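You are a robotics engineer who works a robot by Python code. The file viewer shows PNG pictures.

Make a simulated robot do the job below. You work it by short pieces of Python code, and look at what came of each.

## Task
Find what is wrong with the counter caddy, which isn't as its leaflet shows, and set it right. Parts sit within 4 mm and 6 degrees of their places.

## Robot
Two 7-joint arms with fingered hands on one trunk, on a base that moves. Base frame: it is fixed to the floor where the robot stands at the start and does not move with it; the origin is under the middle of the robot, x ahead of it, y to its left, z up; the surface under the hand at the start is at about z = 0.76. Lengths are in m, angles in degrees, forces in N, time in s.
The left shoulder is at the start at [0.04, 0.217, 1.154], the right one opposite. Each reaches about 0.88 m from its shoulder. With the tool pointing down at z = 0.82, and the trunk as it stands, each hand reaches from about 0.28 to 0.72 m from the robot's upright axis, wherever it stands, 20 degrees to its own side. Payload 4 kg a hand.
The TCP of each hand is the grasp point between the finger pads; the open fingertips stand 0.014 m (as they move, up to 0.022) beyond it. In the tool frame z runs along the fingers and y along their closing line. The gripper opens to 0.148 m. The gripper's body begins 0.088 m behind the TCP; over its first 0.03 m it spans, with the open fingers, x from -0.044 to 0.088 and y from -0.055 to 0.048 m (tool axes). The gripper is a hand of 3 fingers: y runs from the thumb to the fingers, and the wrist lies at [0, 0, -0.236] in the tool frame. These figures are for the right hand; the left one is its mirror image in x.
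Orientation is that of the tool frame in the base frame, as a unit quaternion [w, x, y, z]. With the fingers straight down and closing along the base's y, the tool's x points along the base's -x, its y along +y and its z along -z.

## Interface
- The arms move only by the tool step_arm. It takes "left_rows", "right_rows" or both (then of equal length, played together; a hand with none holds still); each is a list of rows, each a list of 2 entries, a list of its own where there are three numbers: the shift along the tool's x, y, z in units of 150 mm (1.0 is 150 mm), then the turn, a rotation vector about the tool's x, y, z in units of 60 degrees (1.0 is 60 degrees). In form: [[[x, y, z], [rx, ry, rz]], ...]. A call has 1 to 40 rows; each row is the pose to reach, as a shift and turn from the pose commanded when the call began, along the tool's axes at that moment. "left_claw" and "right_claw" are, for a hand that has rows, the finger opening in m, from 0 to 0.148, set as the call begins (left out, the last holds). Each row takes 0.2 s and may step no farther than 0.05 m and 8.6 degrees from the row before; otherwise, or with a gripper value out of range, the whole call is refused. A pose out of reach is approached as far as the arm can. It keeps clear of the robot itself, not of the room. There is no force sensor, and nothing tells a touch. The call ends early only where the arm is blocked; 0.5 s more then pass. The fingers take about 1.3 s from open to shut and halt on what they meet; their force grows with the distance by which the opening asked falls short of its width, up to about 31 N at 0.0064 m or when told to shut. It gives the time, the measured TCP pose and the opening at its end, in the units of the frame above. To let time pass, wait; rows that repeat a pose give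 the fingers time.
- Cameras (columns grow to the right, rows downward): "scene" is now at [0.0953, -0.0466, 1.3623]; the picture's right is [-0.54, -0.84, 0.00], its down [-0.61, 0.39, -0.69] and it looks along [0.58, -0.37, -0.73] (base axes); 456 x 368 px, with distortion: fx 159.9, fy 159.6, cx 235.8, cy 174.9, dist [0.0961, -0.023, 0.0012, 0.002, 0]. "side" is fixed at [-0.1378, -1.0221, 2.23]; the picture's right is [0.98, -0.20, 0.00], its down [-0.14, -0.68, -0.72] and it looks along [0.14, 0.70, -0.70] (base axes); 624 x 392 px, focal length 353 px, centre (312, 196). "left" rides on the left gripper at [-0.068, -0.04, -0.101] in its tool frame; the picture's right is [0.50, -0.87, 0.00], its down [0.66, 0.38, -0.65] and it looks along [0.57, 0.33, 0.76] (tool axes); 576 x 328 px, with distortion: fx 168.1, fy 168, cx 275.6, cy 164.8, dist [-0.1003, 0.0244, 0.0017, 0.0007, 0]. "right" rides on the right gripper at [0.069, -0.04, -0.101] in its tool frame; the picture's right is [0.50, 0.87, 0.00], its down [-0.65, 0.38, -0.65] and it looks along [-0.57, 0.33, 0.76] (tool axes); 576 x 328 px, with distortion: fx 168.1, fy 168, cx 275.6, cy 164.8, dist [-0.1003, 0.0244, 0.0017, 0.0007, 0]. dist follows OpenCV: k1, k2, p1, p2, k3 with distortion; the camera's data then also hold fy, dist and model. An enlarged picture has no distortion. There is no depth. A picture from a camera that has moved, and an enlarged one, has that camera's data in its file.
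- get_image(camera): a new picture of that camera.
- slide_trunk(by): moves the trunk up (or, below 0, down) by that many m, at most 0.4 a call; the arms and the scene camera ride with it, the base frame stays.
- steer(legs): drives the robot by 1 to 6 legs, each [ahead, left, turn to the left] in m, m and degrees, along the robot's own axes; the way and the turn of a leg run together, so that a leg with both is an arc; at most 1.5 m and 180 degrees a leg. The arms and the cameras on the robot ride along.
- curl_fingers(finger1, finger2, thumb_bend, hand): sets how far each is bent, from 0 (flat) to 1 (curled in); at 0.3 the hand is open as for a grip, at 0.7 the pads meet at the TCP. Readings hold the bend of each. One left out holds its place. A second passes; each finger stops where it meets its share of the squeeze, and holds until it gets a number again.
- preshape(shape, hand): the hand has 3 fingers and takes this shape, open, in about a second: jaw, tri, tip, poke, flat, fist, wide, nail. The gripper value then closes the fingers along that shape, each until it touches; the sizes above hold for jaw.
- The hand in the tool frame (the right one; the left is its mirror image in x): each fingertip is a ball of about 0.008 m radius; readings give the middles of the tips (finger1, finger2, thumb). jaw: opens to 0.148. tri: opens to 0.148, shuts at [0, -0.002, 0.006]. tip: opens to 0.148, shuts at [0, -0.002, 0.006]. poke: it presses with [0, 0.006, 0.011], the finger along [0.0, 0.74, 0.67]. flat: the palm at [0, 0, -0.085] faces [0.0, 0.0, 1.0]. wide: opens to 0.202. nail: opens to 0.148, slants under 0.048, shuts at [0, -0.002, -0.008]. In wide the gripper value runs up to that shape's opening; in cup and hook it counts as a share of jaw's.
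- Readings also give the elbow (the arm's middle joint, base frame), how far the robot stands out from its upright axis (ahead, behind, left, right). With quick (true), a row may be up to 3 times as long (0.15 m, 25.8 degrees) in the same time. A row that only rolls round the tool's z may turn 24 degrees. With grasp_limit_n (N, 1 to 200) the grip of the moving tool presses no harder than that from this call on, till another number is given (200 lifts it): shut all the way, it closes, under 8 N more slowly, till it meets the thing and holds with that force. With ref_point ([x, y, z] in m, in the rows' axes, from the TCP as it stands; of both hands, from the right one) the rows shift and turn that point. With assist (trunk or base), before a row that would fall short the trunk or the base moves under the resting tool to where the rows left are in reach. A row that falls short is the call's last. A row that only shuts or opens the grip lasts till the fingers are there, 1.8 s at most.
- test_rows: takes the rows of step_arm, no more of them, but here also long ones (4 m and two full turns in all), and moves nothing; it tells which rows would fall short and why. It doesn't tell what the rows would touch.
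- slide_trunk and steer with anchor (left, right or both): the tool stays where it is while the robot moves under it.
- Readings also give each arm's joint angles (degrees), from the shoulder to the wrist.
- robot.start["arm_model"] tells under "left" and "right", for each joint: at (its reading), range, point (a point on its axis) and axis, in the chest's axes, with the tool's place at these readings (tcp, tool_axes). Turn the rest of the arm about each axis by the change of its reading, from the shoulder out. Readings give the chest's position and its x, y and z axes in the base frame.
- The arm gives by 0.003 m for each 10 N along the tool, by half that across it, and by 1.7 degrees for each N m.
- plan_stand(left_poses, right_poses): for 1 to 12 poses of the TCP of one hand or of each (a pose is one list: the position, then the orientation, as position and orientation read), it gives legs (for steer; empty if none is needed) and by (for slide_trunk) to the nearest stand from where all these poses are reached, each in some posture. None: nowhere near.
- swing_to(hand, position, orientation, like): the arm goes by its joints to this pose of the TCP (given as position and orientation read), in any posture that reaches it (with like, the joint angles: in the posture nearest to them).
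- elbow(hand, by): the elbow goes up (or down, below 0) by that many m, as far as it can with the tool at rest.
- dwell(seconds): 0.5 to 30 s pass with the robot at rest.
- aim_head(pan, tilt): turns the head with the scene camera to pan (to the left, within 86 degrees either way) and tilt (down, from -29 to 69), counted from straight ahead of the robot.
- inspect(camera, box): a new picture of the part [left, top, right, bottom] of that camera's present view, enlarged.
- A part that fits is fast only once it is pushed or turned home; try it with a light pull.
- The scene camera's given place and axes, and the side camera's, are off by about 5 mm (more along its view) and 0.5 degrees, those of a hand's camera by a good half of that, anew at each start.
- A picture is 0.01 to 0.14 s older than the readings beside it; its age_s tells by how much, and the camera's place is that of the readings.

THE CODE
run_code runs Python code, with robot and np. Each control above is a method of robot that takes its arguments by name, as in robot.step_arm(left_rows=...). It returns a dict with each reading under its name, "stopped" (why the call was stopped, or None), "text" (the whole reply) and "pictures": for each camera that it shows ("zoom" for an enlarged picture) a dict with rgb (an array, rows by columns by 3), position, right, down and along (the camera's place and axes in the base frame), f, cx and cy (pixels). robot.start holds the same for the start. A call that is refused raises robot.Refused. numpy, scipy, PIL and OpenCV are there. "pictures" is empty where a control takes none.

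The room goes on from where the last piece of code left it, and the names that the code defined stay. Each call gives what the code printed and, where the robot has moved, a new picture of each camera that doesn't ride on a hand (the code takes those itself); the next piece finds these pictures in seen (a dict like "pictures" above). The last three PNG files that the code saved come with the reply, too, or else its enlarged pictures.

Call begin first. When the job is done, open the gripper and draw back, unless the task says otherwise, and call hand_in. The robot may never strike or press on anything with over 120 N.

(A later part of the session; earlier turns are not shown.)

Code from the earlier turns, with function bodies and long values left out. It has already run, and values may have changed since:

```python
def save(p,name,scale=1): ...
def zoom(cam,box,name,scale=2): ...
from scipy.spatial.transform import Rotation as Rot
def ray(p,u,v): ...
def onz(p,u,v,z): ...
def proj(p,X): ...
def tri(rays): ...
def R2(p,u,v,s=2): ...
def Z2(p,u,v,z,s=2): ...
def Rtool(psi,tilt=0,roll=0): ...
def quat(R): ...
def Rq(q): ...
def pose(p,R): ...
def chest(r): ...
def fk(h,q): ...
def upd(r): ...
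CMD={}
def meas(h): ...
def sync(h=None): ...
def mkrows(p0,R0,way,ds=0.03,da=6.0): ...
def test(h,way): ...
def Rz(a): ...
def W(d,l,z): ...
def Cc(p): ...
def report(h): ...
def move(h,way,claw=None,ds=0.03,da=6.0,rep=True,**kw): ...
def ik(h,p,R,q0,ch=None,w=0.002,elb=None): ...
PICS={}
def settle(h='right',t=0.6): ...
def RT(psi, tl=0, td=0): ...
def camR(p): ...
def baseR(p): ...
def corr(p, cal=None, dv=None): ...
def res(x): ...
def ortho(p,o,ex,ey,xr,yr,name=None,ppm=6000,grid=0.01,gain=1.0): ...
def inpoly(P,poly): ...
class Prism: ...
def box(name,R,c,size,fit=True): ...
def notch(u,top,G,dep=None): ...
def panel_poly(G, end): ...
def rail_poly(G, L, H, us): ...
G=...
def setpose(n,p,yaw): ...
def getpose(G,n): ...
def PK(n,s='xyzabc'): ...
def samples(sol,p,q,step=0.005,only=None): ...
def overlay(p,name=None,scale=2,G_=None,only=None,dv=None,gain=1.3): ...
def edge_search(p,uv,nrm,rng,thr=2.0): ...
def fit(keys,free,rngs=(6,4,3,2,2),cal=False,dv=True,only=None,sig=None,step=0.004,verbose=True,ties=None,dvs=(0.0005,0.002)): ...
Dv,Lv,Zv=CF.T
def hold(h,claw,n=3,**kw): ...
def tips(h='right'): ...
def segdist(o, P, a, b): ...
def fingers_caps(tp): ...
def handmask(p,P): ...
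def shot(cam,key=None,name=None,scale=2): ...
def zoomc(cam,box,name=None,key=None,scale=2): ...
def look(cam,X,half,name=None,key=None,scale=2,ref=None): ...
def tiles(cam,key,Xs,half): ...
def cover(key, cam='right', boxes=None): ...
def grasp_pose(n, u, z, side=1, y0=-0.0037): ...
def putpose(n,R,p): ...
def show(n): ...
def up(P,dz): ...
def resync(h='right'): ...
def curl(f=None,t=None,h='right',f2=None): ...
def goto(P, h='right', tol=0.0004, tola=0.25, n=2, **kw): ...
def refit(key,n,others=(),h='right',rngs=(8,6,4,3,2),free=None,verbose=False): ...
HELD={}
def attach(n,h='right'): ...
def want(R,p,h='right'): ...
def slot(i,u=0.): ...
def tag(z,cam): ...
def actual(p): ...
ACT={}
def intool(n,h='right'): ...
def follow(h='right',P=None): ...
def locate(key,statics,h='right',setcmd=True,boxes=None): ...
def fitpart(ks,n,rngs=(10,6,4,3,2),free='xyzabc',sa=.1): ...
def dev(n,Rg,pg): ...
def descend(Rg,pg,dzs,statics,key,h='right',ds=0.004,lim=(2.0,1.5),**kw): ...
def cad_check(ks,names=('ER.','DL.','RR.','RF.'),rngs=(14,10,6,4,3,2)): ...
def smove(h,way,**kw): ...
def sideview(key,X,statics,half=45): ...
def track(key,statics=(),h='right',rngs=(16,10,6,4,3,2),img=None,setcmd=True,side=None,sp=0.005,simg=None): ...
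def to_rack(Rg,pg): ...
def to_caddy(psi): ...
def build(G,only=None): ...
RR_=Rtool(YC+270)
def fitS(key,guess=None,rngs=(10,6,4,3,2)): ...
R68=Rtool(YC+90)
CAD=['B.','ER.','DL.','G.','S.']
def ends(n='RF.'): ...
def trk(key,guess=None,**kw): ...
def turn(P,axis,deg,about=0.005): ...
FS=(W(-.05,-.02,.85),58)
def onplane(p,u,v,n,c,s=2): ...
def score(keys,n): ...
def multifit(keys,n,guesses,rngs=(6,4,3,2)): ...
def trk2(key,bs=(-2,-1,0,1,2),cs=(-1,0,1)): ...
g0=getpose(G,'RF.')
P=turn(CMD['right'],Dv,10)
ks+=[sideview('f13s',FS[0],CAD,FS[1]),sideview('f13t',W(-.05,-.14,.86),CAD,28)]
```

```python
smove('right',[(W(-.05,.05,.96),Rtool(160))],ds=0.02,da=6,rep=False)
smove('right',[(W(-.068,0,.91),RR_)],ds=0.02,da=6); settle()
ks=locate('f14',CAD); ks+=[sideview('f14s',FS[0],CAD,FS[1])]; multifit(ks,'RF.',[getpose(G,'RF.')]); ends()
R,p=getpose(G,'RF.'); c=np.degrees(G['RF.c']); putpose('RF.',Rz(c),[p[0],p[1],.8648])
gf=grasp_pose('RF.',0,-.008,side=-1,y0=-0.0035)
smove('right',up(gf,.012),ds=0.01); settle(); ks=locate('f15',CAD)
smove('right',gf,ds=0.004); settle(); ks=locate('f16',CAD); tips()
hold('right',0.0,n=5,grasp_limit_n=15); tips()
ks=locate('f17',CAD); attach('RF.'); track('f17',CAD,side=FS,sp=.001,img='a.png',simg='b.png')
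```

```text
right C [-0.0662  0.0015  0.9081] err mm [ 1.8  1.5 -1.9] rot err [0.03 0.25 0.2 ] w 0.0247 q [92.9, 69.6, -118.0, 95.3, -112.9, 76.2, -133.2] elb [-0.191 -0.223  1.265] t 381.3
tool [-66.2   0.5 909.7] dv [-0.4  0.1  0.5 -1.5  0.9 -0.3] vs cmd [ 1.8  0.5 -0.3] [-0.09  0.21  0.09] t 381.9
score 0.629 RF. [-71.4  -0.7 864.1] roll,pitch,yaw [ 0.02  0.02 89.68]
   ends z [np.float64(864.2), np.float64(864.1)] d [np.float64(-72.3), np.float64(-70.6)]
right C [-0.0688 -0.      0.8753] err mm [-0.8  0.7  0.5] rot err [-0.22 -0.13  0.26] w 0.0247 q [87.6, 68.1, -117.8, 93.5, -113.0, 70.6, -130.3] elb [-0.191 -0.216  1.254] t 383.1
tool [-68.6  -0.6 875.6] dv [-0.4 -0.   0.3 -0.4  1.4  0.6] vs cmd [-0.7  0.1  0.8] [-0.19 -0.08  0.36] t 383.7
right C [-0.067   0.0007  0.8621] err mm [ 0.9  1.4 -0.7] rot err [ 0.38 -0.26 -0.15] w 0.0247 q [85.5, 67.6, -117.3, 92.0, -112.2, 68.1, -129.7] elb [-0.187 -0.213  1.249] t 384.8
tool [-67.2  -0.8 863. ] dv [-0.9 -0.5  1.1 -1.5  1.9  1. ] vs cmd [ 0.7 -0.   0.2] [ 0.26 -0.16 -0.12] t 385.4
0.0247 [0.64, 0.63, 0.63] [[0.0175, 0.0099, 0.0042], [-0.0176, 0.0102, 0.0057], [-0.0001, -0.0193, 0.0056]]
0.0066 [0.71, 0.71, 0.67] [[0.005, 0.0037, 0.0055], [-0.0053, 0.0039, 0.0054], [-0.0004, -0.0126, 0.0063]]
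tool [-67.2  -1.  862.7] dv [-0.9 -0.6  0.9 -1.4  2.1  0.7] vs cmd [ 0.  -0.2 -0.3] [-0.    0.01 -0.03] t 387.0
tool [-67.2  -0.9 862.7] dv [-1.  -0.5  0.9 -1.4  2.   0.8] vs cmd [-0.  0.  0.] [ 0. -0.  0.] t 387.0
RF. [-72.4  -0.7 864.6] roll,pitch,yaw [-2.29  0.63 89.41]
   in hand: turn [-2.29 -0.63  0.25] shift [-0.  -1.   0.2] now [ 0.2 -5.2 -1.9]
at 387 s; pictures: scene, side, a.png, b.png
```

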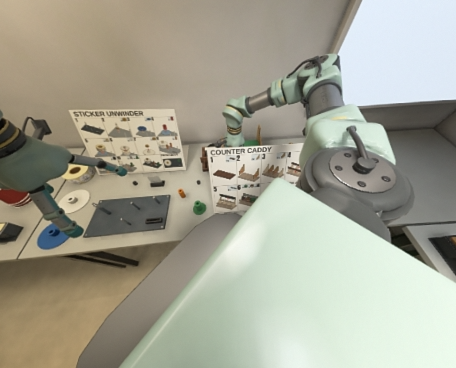

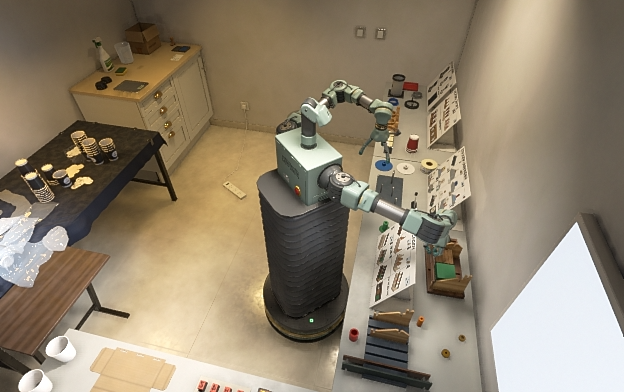

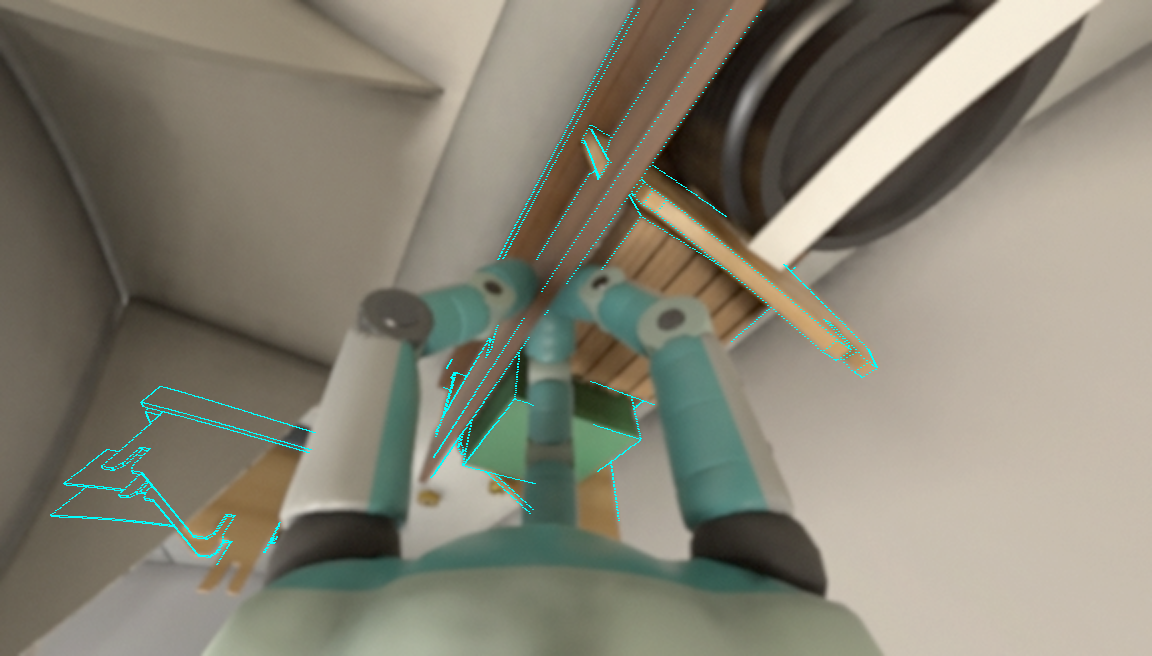

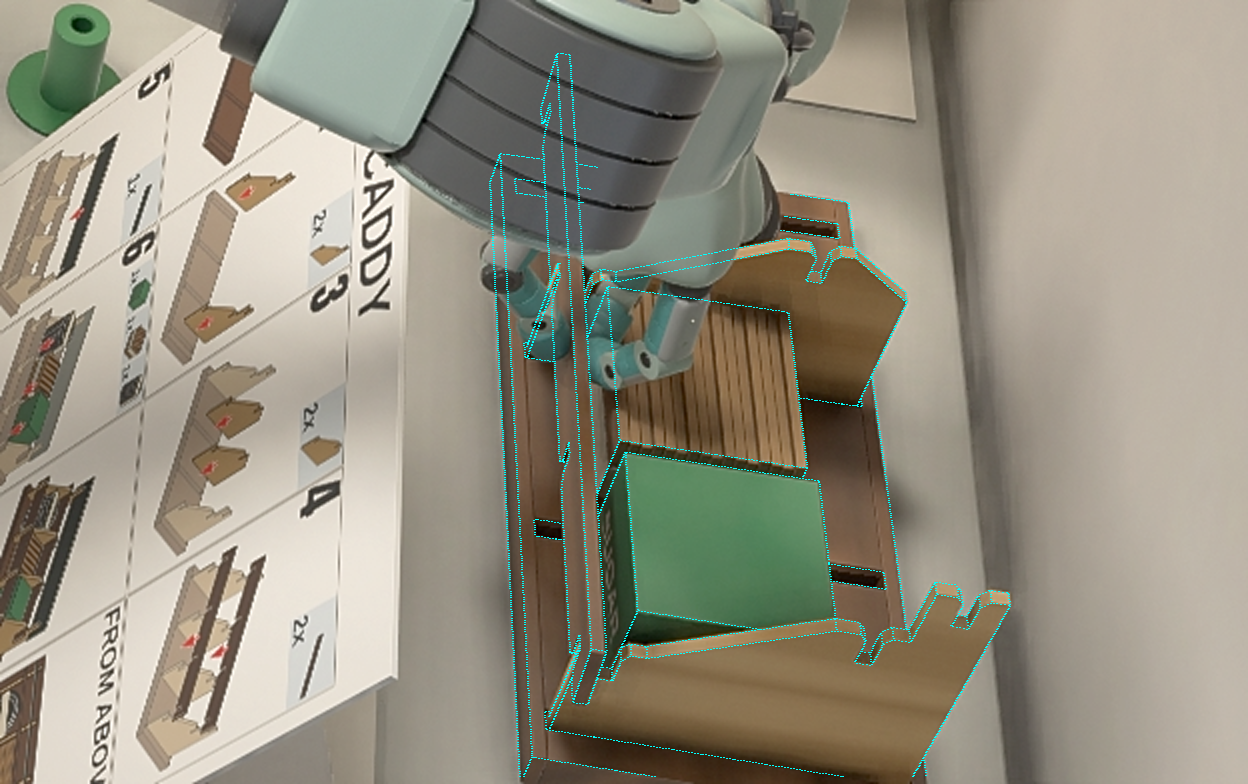

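```python
move('right',up(CMD['right'],.035),ds=0.005); settle()
ks=track('f18',CAD,side=FS,sp=.001,img='a.png'); cad_check(ks,('ER.','DL.'),rngs=(5,3,2))
assert abs(HELD['right'][2][2]+.003)<.004
Rk5,pk5=slot(5); pg=pk5+[0,0,-.018+G['rH']]
smove('right',[(W(-.03,0,.96),RR_)],ds=0.015,rep=False)
to_rack(Rk5,pg)
KS=['K.','EL.','DR.','H.','RR.']
ks=track('f19',KS,img='b.png',side=(pg,62),simg='c.png',sp=.001); dev('RF.',Rk5,pg+[0,0,.075])
```

```text
right C [-0.0685 -0.0008  0.8959] err mm [-1.2  0.2 -1.8] rot err [ 0.12 -0.11 -0.01] w 0.0069 q [90.3, 69.7, -117.0, 95.1, -113.4, 73.9, -131.4] elb [-0.19  -0.223  1.264] t 388.8
tool [-67.5  -0.8 896.9] dv [ 0.7  0.3  0.7 -1.5  0.4 -0. ] vs cmd [-0.2  0.1 -0.8] [ 0.08 -0.07  0.  ] t 389.4
RF. [-72.6  -0.6 898.9] roll,pitch,yaw [-2.73 -0.25 89.68]
   in hand: turn [-0.37  0.8  -0.28] shift [ 0.   0.1 -0.1] now [ 0.2 -5.2 -2. ]
ER. [  -0.2 -150.2  845.1] roll,pitch,yaw [-0.26  0.34 -0.28]
DL. [ -0.7  49.3 845.5] roll,pitch,yaw [-0.09  0.45  0.08]
right C [-0.2592 -0.5121  0.9655] err mm [-0.3  1.   0.7] rot err [-0.38 -0.02  0.25] w 0.0068 q [107.3, 139.0, -98.5, 84.5, -137.7, 112.2, -135.3] elb [-0.531 -0.438  1.204] t 401.0
right C [-0.26   -0.5121  0.8809] err mm [-1.2  1.   1.1] rot err [-0.38 -0.02  0.25] w 0.0068 q [112.1, 138.7, -111.8, 78.7, -132.1, 96.6, -130.3] elb [-0.525 -0.429  1.172] t 402.5
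tool [-259.8 -513.2  882. ] dv [ 0.1 -0.6  1.  -0.1  0.6 -1.6] vs cmd [-0.9 -0.1  2.2] [-0.34  0.02  0.17] t 403.1
RF. [-259.  -507.5  886.3] roll,pitch,yaw [-1.03 -0.14 -1.62]
   in hand: turn [-0.68  0.12 -0.63] shift [ 0.3 -0.7 -2. ] now [ 0.6 -5.9 -4. ]
   off target [-0.6  0.5  4.2] [-1.03 -0.14  0.8 ]
at 403 s; pictures: scene, side, a.png, b.png, c.png
```

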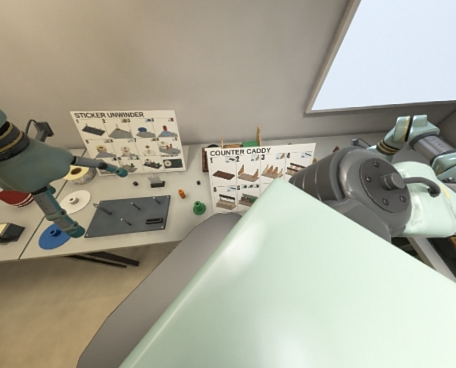

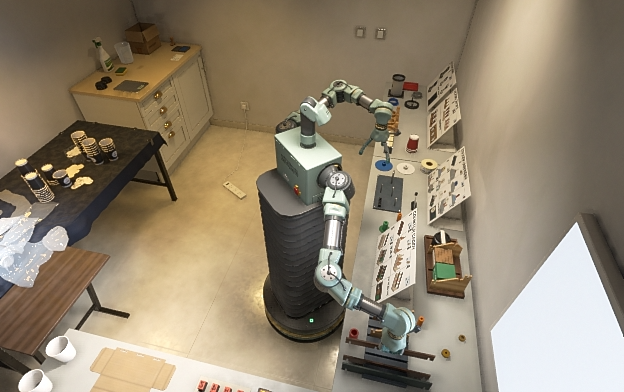

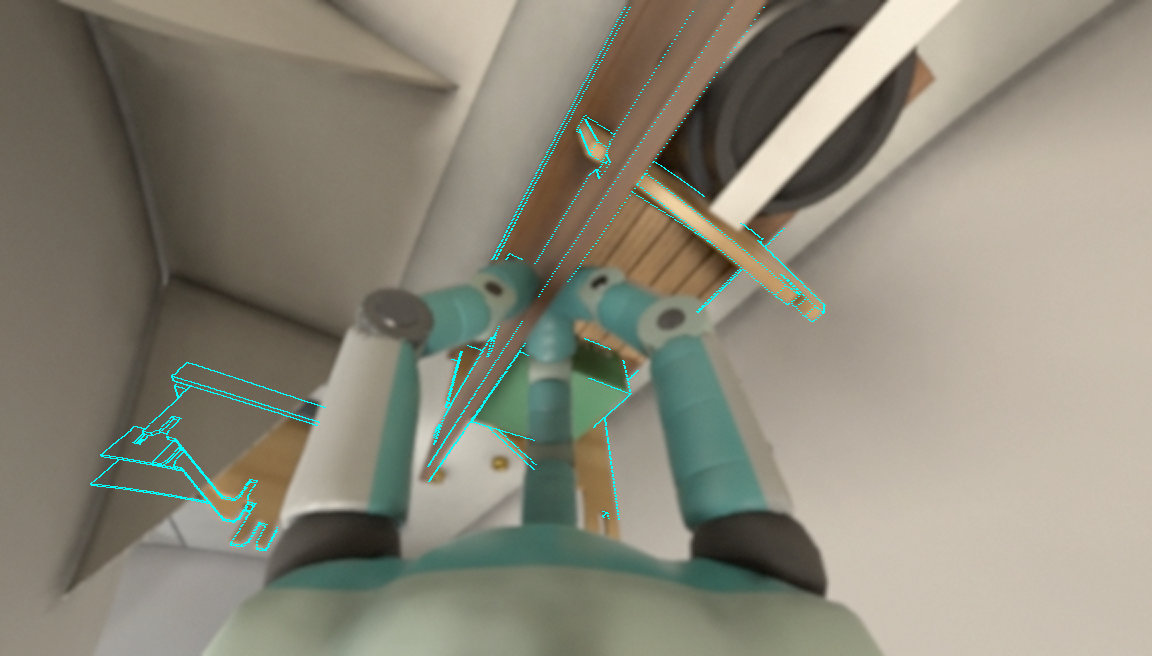

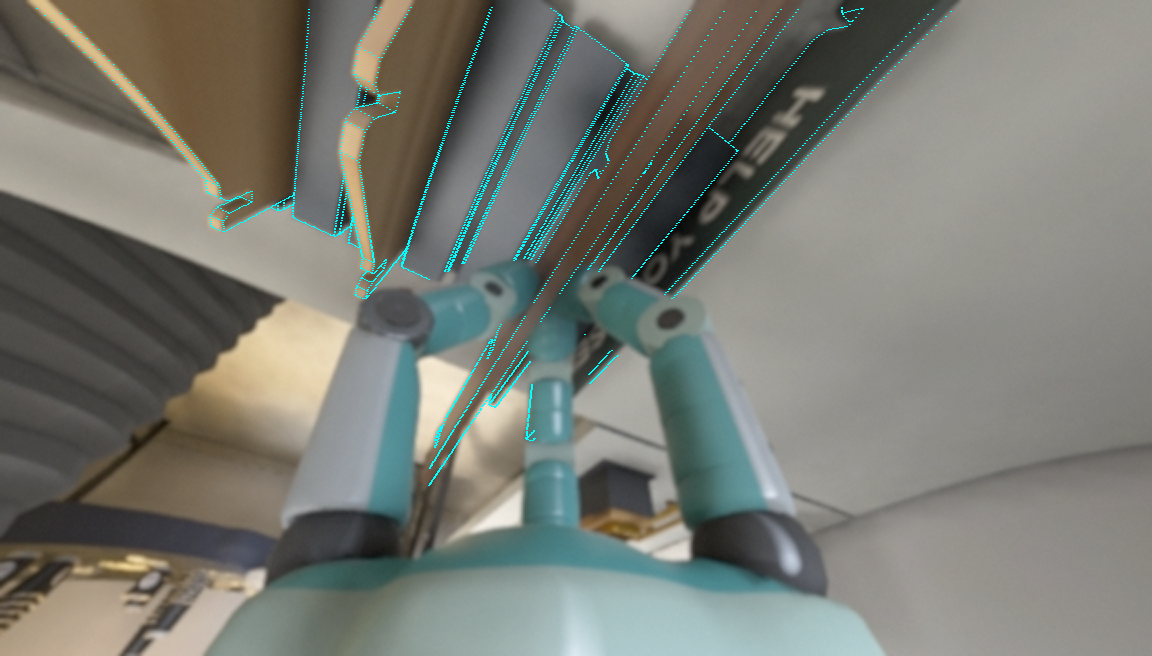

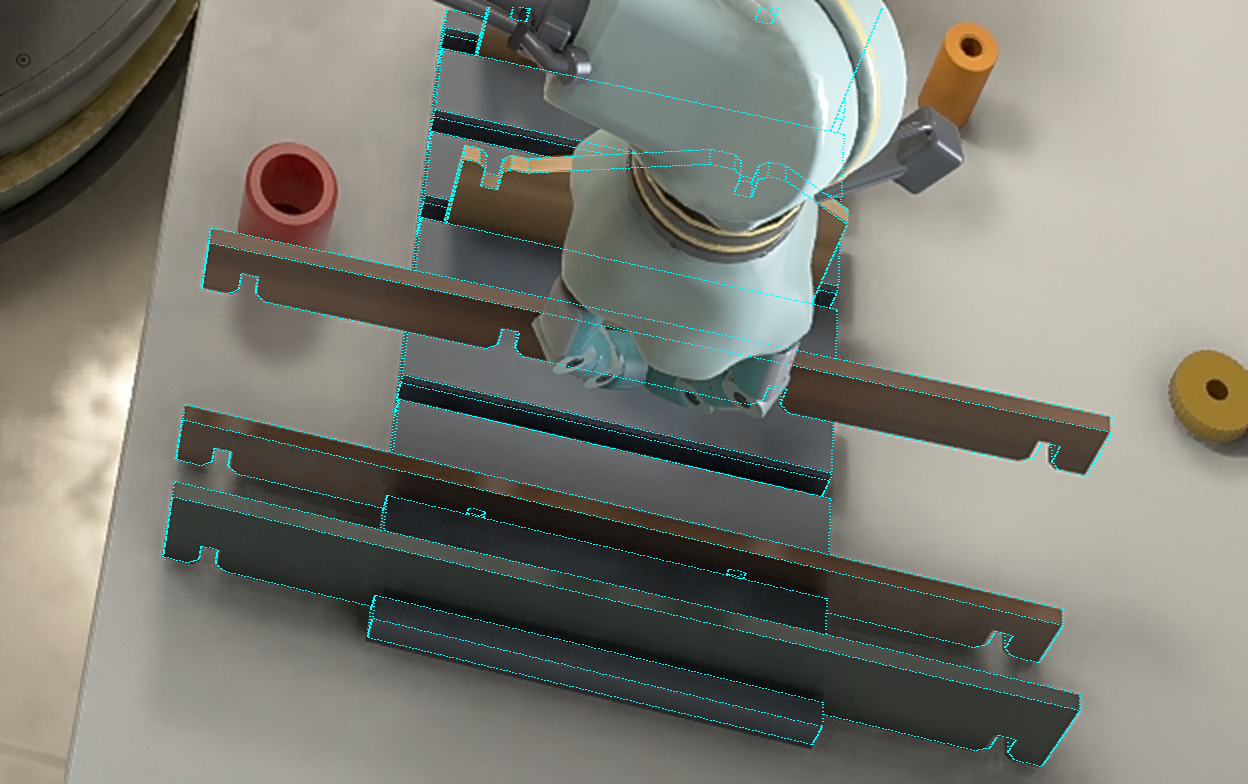

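```python
ok=descend(Rk5,pg,[.035,.023,.011,.002],KS,'key',side=(pg,62),lim=(2.5,1.5),sp=.001,ds=0.008,img='a.png',simg='b.png')
print(ok)
```

```text
tool [-258.7 -513.8  836.8] dv [-0.1 -0.5  0.9 -2.4  1.  -1.7] vs cmd [ 0.6 -0.1 -1. ] [-0.06 -0.09 -0.2 ] t 405.9
RF. [-257.7 -508.2  841.2] roll,pitch,yaw [ 0.03 -0.06 -2.61]
   in hand: turn [ 0.08 -0.03 -0.01] shift [ 0.1 -0.  -0.1] now [ 0.6 -5.9 -4.1]
   off target [ 0.7 -0.1 -0.9] [ 0.03 -0.06 -0.19]
tool [-259.3 -512.7  824.5] dv [ 0.  -0.1  1.   1.2  2.6  3.4] vs cmd [ 0.1  1.  -1.1] [0.15 0.11 0.07] t 407.2
RF. [-258.  -507.2  828.5] roll,pitch,yaw [ 0.26  0.35 -2.42]
   in hand: turn [ 0.11 -0.23  0.08] shift [0.4 0.2 0.5] now [ 1.  -5.7 -3.6]
   off target [ 0.4  0.9 -1.6] [0.26 0.35 0.  ]
tool [-259.6 -514.3  815.1] dv [ 0.3  0.2  1.6 -2.4  1.1 -1.7] vs cmd [ 0.1 -0.8  1. ] [ 0.15  0.15 -0.28] t 408.5
RF. [-258.8 -508.6  819.6] roll,pitch,yaw [ 0.   -0.12 -2.64]
   in hand: turn [-0.14  0.27 -0.08] shift [-0.5 -0.2 -0.5] now [ 0.5 -5.9 -4.2]
   off target [-0.3 -0.6  1.5] [ 0.   -0.12 -0.22]
tool [-259.7 -513.   805.2] dv [ 0.3  0.3  2.  -2.9  1.  -1.3] vs cmd [-0.4  0.7  0.7] [-0.07 -0.12 -0.23] t 410.0
RF. [-258.8 -507.4  809.6] roll,pitch,yaw [ 0.09 -0.25 -2.48]
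   in hand: turn [ 0.16  0.11 -0.17] shift [0.1 0.  0.1] now [ 0.6 -5.9 -4. ]
   off target [-0.3  0.6  0.5] [ 0.09 -0.25 -0.06]
True
at 410 s; pictures: scene, side, a.png, b.png
```

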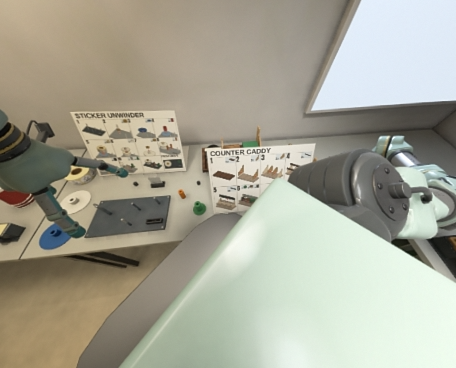

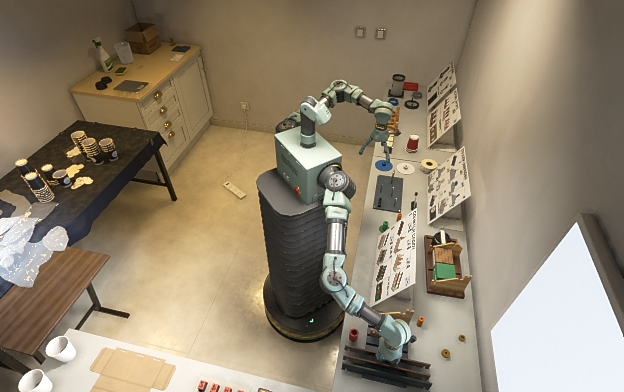

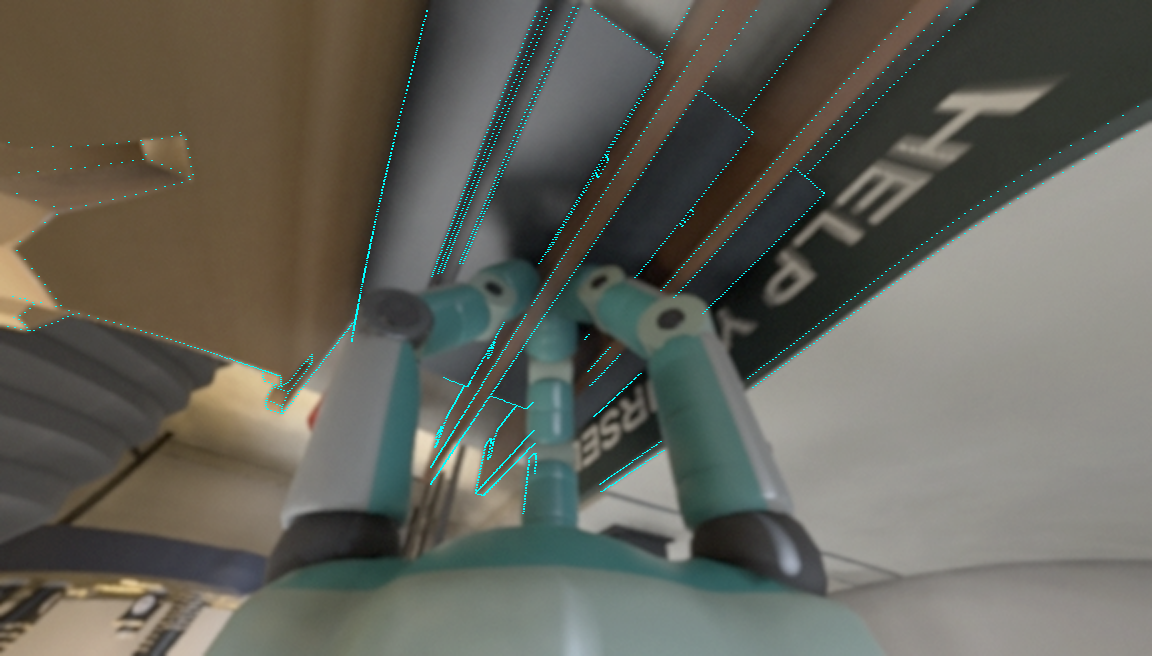

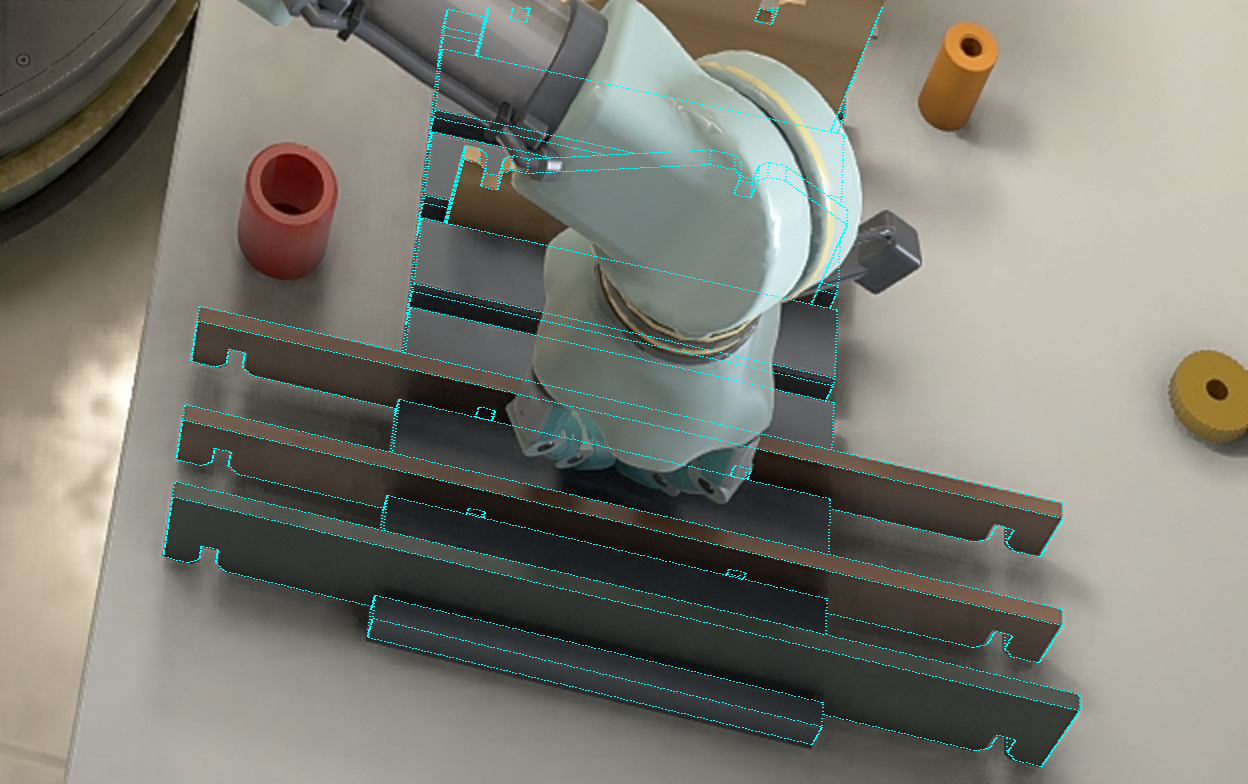

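```python
hold('right',0.018,n=3); HELD.pop('right'); settle()
move('right',up(CMD['right'],0.03),ds=0.006,rep=False)
move('right',up(CMD['right'],0.11),ds=0.02); settle()
putpose('RF.',Rk5,pg)
ks=locate('key',['K.'])
sv=sideview('keys',pg,['K.'],62)
for n in ['RF.','RR.','H.','DR.','EL.']: fitpart(ks+[sv],n,rngs=(6,4,3,2))
overlay(PICS['key'],'a.png',2); overlay(PICS['keys'],'b.png',2)
```

```text
right C [-0.2601 -0.5129  0.9443] err mm [-0.5  0.1 -0.9] rot err [0.09 0.04 0.64] w 0.0172 q [103.3, 137.9, -103.3, 82.2, -127.9, 102.3, -130.8] elb [-0.527 -0.44   1.211] t 415.3
tool [-259.6 -513.7  944.8] dv [ 0.3 -0.3  1.4 -0.7 -0.2  0.7] vs cmd [ 0.1 -0.7 -0.4] [0.07 0.04 0.58] t 415.9
RF. [-258.5 -508.   805.5] roll,pitch,yaw [-0.02  0.11 -2.47]
RR. [-259.9 -545.1  805.7] roll,pitch,yaw [-0.19  0.14 -2.37]
H. [-260.4 -582.8  827.4] roll,pitch,yaw [-0.1   0.03 -2.36]
DR. [-254.8 -432.4  840.9] roll,pitch,yaw [ 0.14 -0.33 -2.24]
EL. [-246.8 -358.7  841.6] roll,pitch,yaw [-0.44 -0.41 -3.1 ]
at 416 s; pictures: scene, side, a.png, b.png
```

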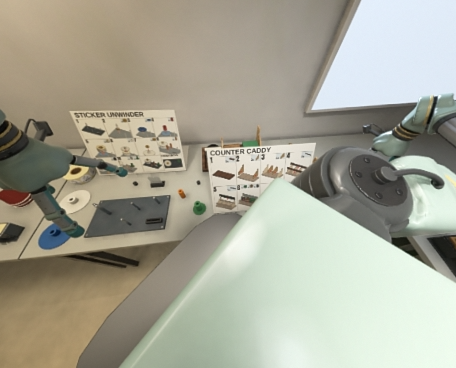

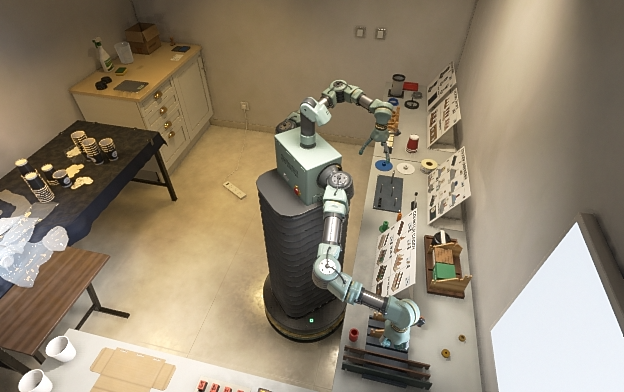

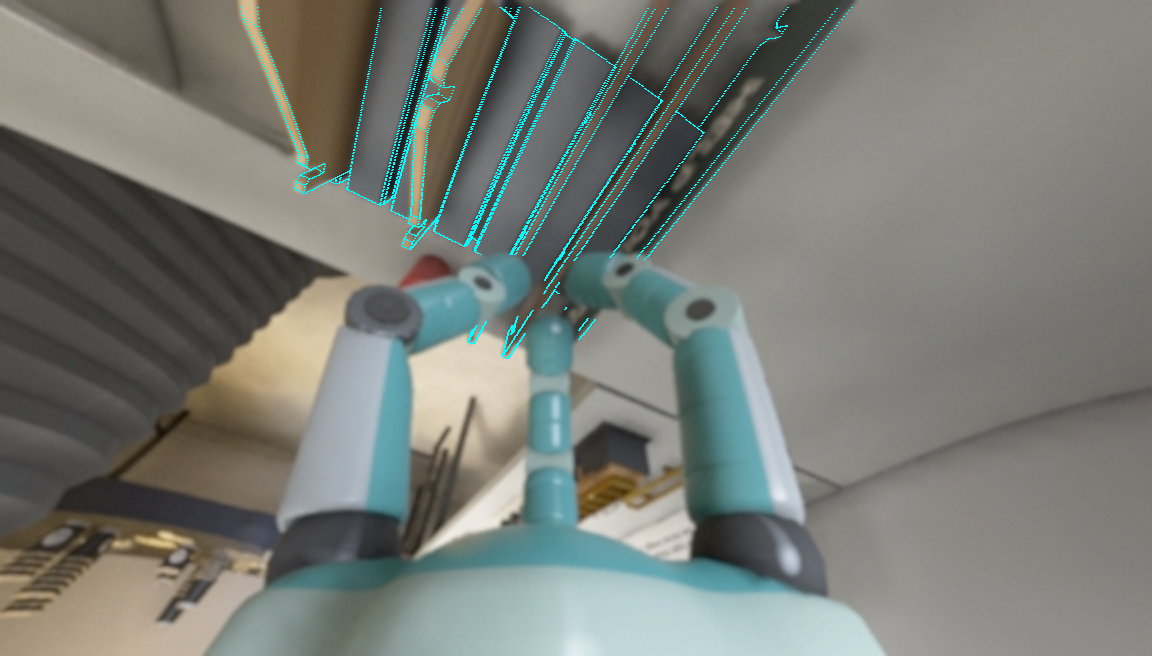

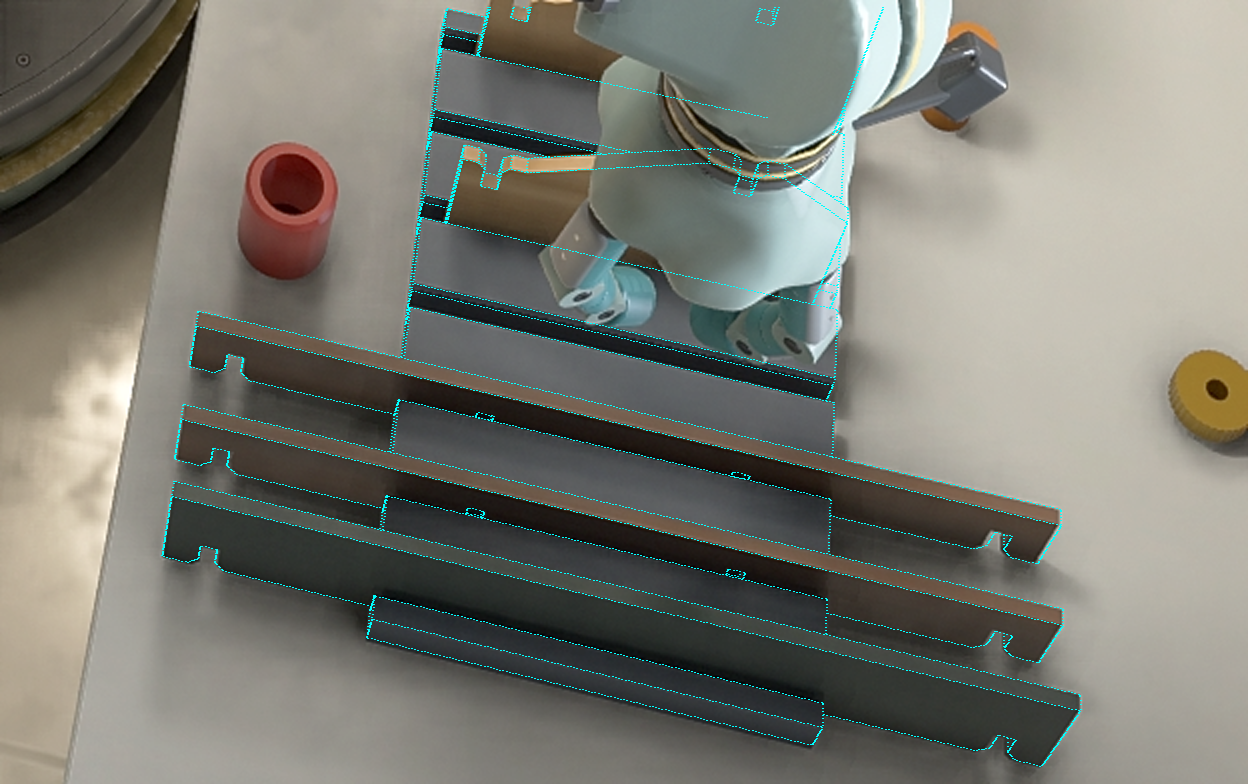

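```python
KS=['K.','EL.','H.','RR.','RF.']
putpose('DR.',getpose(G,'DR.')[0],getpose(G,'DR.')[1]*[1,1,0]+[0,0,.8397])
putpose('EL.',slot(1)[0],W(-.247,-.3574,.8398))
smove('right',[(W(-.24,-.49,1.0),Rtool(155)),(W(-.225,-.47,1.0),Rtool(68))],ds=0.02,da=7)
gp=grasp_pose('DR.',.044,.013,y0=-0.003)
smove('right',[(gp[0]+[0,0,.12],gp[1])],ds=0.02,da=7,claw=0.035); settle()
ks=locate('key',KS)
sv=sideview('keys',gp[0],['K.'],50)
fitpart(ks+[sv],'DR.',rngs=(6,4,3,2))
overlay(PICS['key'],'a.png',2); overlay(PICS['keys'],'b.png',2)
print(Cc(gp[0]))
```

```text
right C [-0.2261 -0.4688  0.9994] err mm [-1.1  1.2 -0.6] rot err [-0.16 -0.03 -0.27] w 0.0172 q [105.9, 134.8, -95.6, 92.5, -140.9, 118.3, -40.0] elb [-0.507 -0.439  1.212] t 419.7
right C [-0.2105 -0.4302  0.9778] err mm [ 0.4  1.1 -1.2] rot err [-0.09  0.11 -0.3 ] w 0.035 q [107.0, 133.2, -100.4, 97.5, -138.8, 114.1, 62.5] elb [-0.495 -0.437  1.206] t 422.9
tool [-210.4 -430.3  978.8] dv [ 0.4 -0.2  0.9 -1.2 -0.7  0.7] vs cmd [ 0.5  1.  -0.1] [ 0.02  0.1  -0.12] t 423.5
DR. [-254.6 -432.4  840.6] roll,pitch,yaw [ 0.03 -0.1  -2.22]
[-0.2108 -0.4312  0.859 ]
at 424 s; pictures: scene, side, a.png, b.png
```

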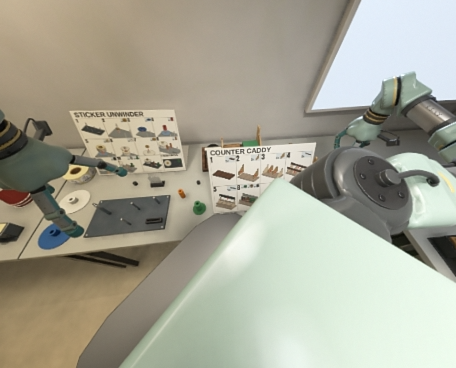

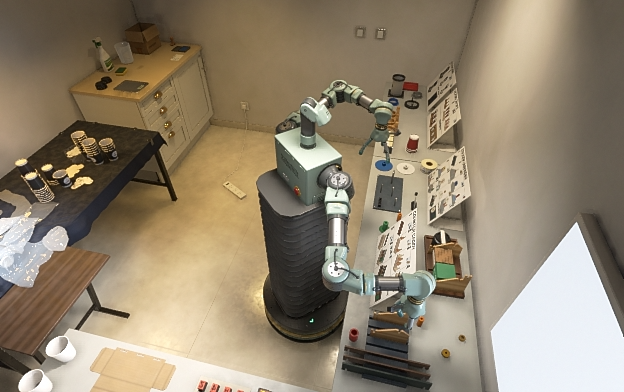

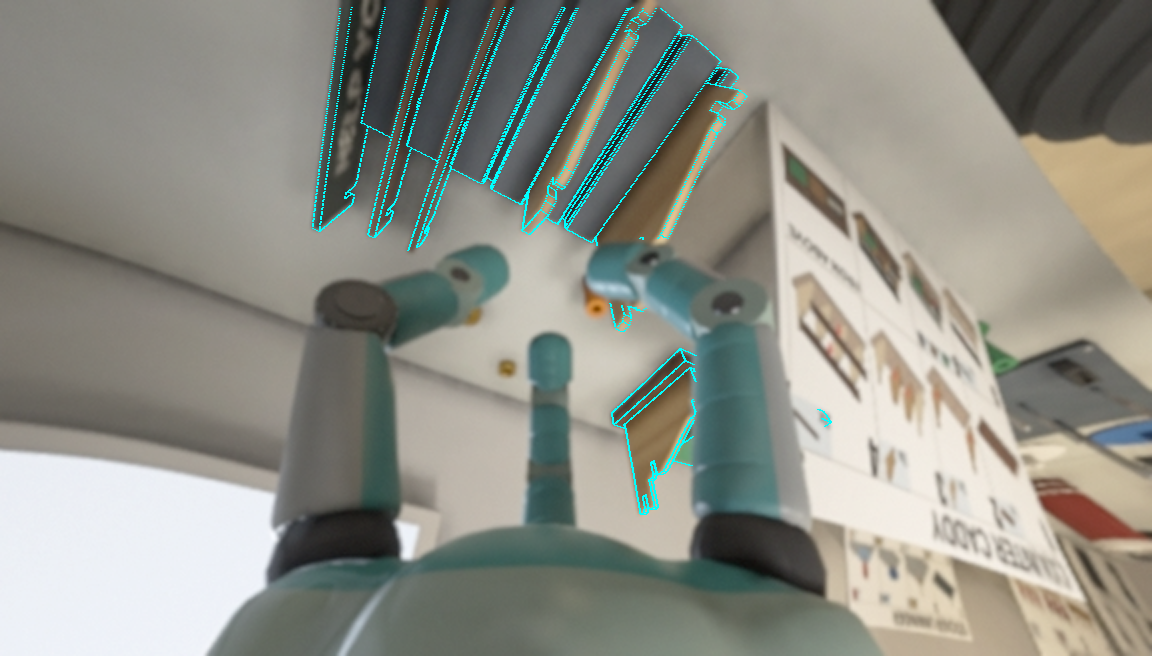

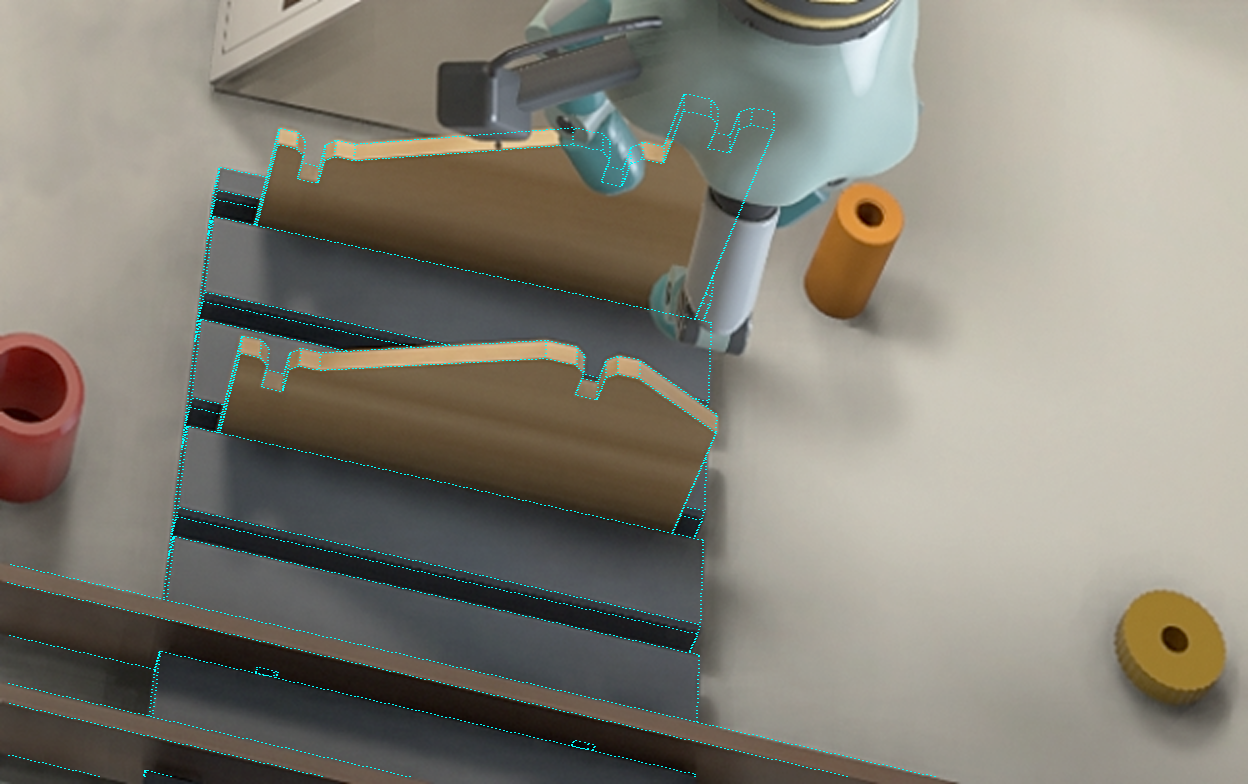

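```python
gp=grasp_pose('DR.',.044,.013,y0=-0.003)
smove('right',[(gp[0]+[0,0,.04],gp[1])],ds=0.02); settle()
ks=locate('key',KS); fitpart(ks,'DR.',rngs=(4,3,2),free='xyabc')
gp=grasp_pose('DR.',.044,.013,y0=-0.003)
smove('right',gp,ds=0.008); settle()
ks=locate('key',KS); 
move('right',gp,ds=0.004,rep=False); settle()
r=hold('right',0.0,n=5,grasp_limit_n=15); settle(); tips('right')
ks=locate('key',KS); fitpart(ks,'DR.',rngs=(6,4,3,2)); attach('DR.'); print(HELD)
overlay(PICS['key'],'a.png',2)
```

```text
right C [-0.212  -0.4326  0.8991] err mm [-1.5 -1.6 -0.6] rot err [ 0.24 -0.09 -0.21] w 0.035 q [114.3, 134.2, -114.4, 92.5, -138.4, 101.5, 66.2] elb [-0.493 -0.427  1.175] t 424.8
tool [-210.8 -432.1  900.4] dv [ 1.  -0.1  1.3 -0.9  0.1  1.2] vs cmd [-0.3 -1.   0.7] [ 0.16 -0.14 -0.17] t 425.4
DR. [-254.7 -432.5  840.6] roll,pitch,yaw [ 0.15 -0.06 -2.22]
right C [-0.2097 -0.4298  0.8585] err mm [ 0.9  1.5 -1.2] rot err [ 0.12 -0.12 -0.21] w 0.035 q [116.9, 133.7, -121.4, 88.9, -136.3, 93.9, 68.8] elb [-0.49  -0.424  1.157] t 427.0
tool [-209.7 -430.7  859.8] dv [ 0.2 -0.7  0.7 -1.4  0.6  0.3] vs cmd [1.  0.6 0.1] [-0.07 -0.15 -0.18] t 427.6
0.0069 [0.71, 0.71, 0.67] [[0.0043, 0.0054, 0.0048], [-0.0065, 0.0044, 0.0039], [-0.0001, -0.0122, 0.0059]]
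tool [-210.5 -431.7  858.9] dv [ 0.8 -0.5  0.9 -1.   0.6  0.3] vs cmd [ 0.1 -0.4 -0.7] [-0.09 -0.08  0.32] t 431.5
DR. [-254.1 -433.9  840.8] roll,pitch,yaw [ 1.42 -0.24 -2.28]
{'right': ('DR.', array([[-1.    , -0.0065,  0.0018],
       [-0.0065,  0.9997, -0.0238],
       [-0.0017, -0.0238, -0.9997]]), array([ 0.0435, -0.0037,  0.018 ]))}
at 432 s; pictures: scene, side, a.png
```

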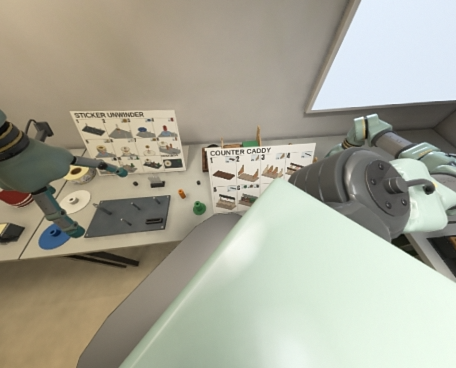

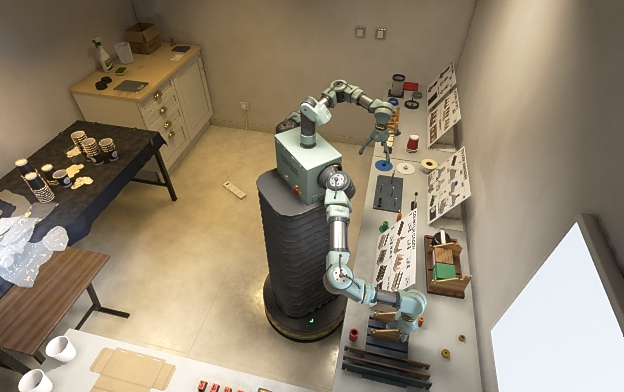

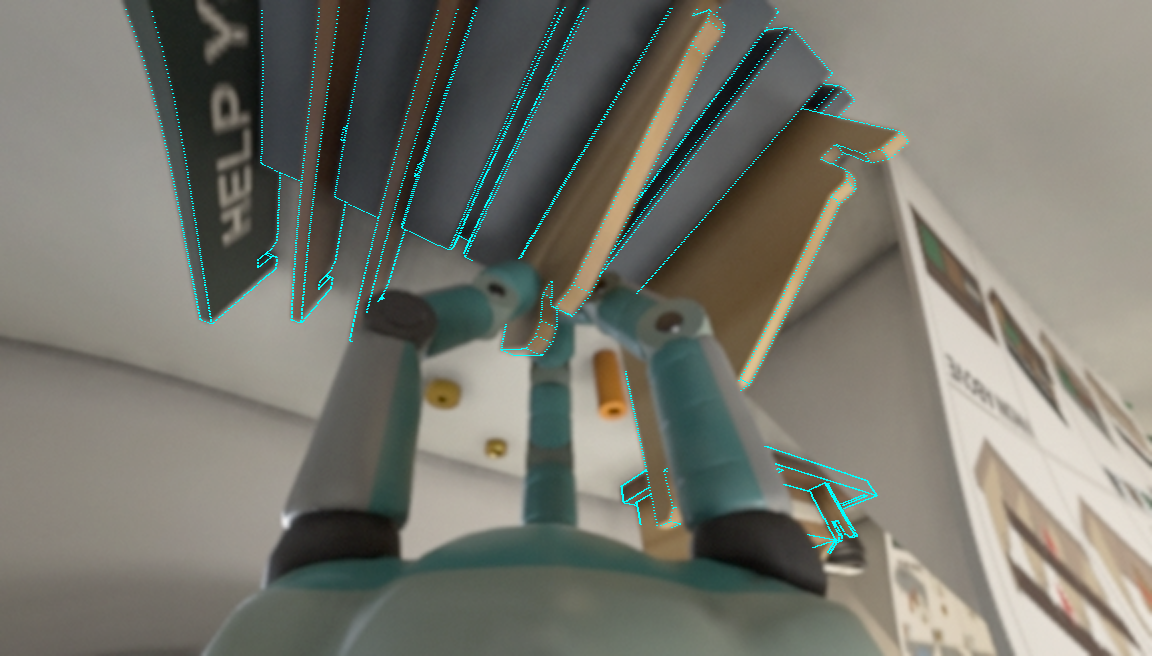

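```python
R0,p0=getpose(G,'DR.'); Rs=slot(3)[0]
move('right',up(CMD['right'],0.008),ds=0.003,rep=False); settle()
track('key',KS)
move('right',up(CMD['right'],0.03),ds=0.006,rep=False); settle()
track('key',KS,side=(p0,50),img='a.png',simg='b.png')
```

```text
tool [-210.3 -431.8  867. ] dv [ 0.3 -0.2  0.5 -0.6  1.7  0.6] vs cmd [ 0.1 -0.1  0. ] [ 0.05 -0.05  0.01] t 433.1
DR. [-253.5 -434.   847.3] roll,pitch,yaw [ 1.34 -2.14 -2.3 ]
   in hand: turn [ 0.15 -1.86  0.03] shift [-0.4 -0.   1.5] now [43.1 -3.7 19.5]
tool [-210.6 -431.3  897.1] dv [ 0.7 -0.5  1.  -0.4  0.9  1.5] vs cmd [-0.3  0.4  0.1] [0.01 0.01 0.02] t 435.3
DR. [-253.8 -433.4  876.9] roll,pitch,yaw [ 2.44 -3.14 -2.55]
   in hand: turn [-1.08 -1.02  0.23] shift [-0.   0.2  0.5] now [43.1 -3.5 20.1]
at 435 s; pictures: scene, side, a.png, b.png
```

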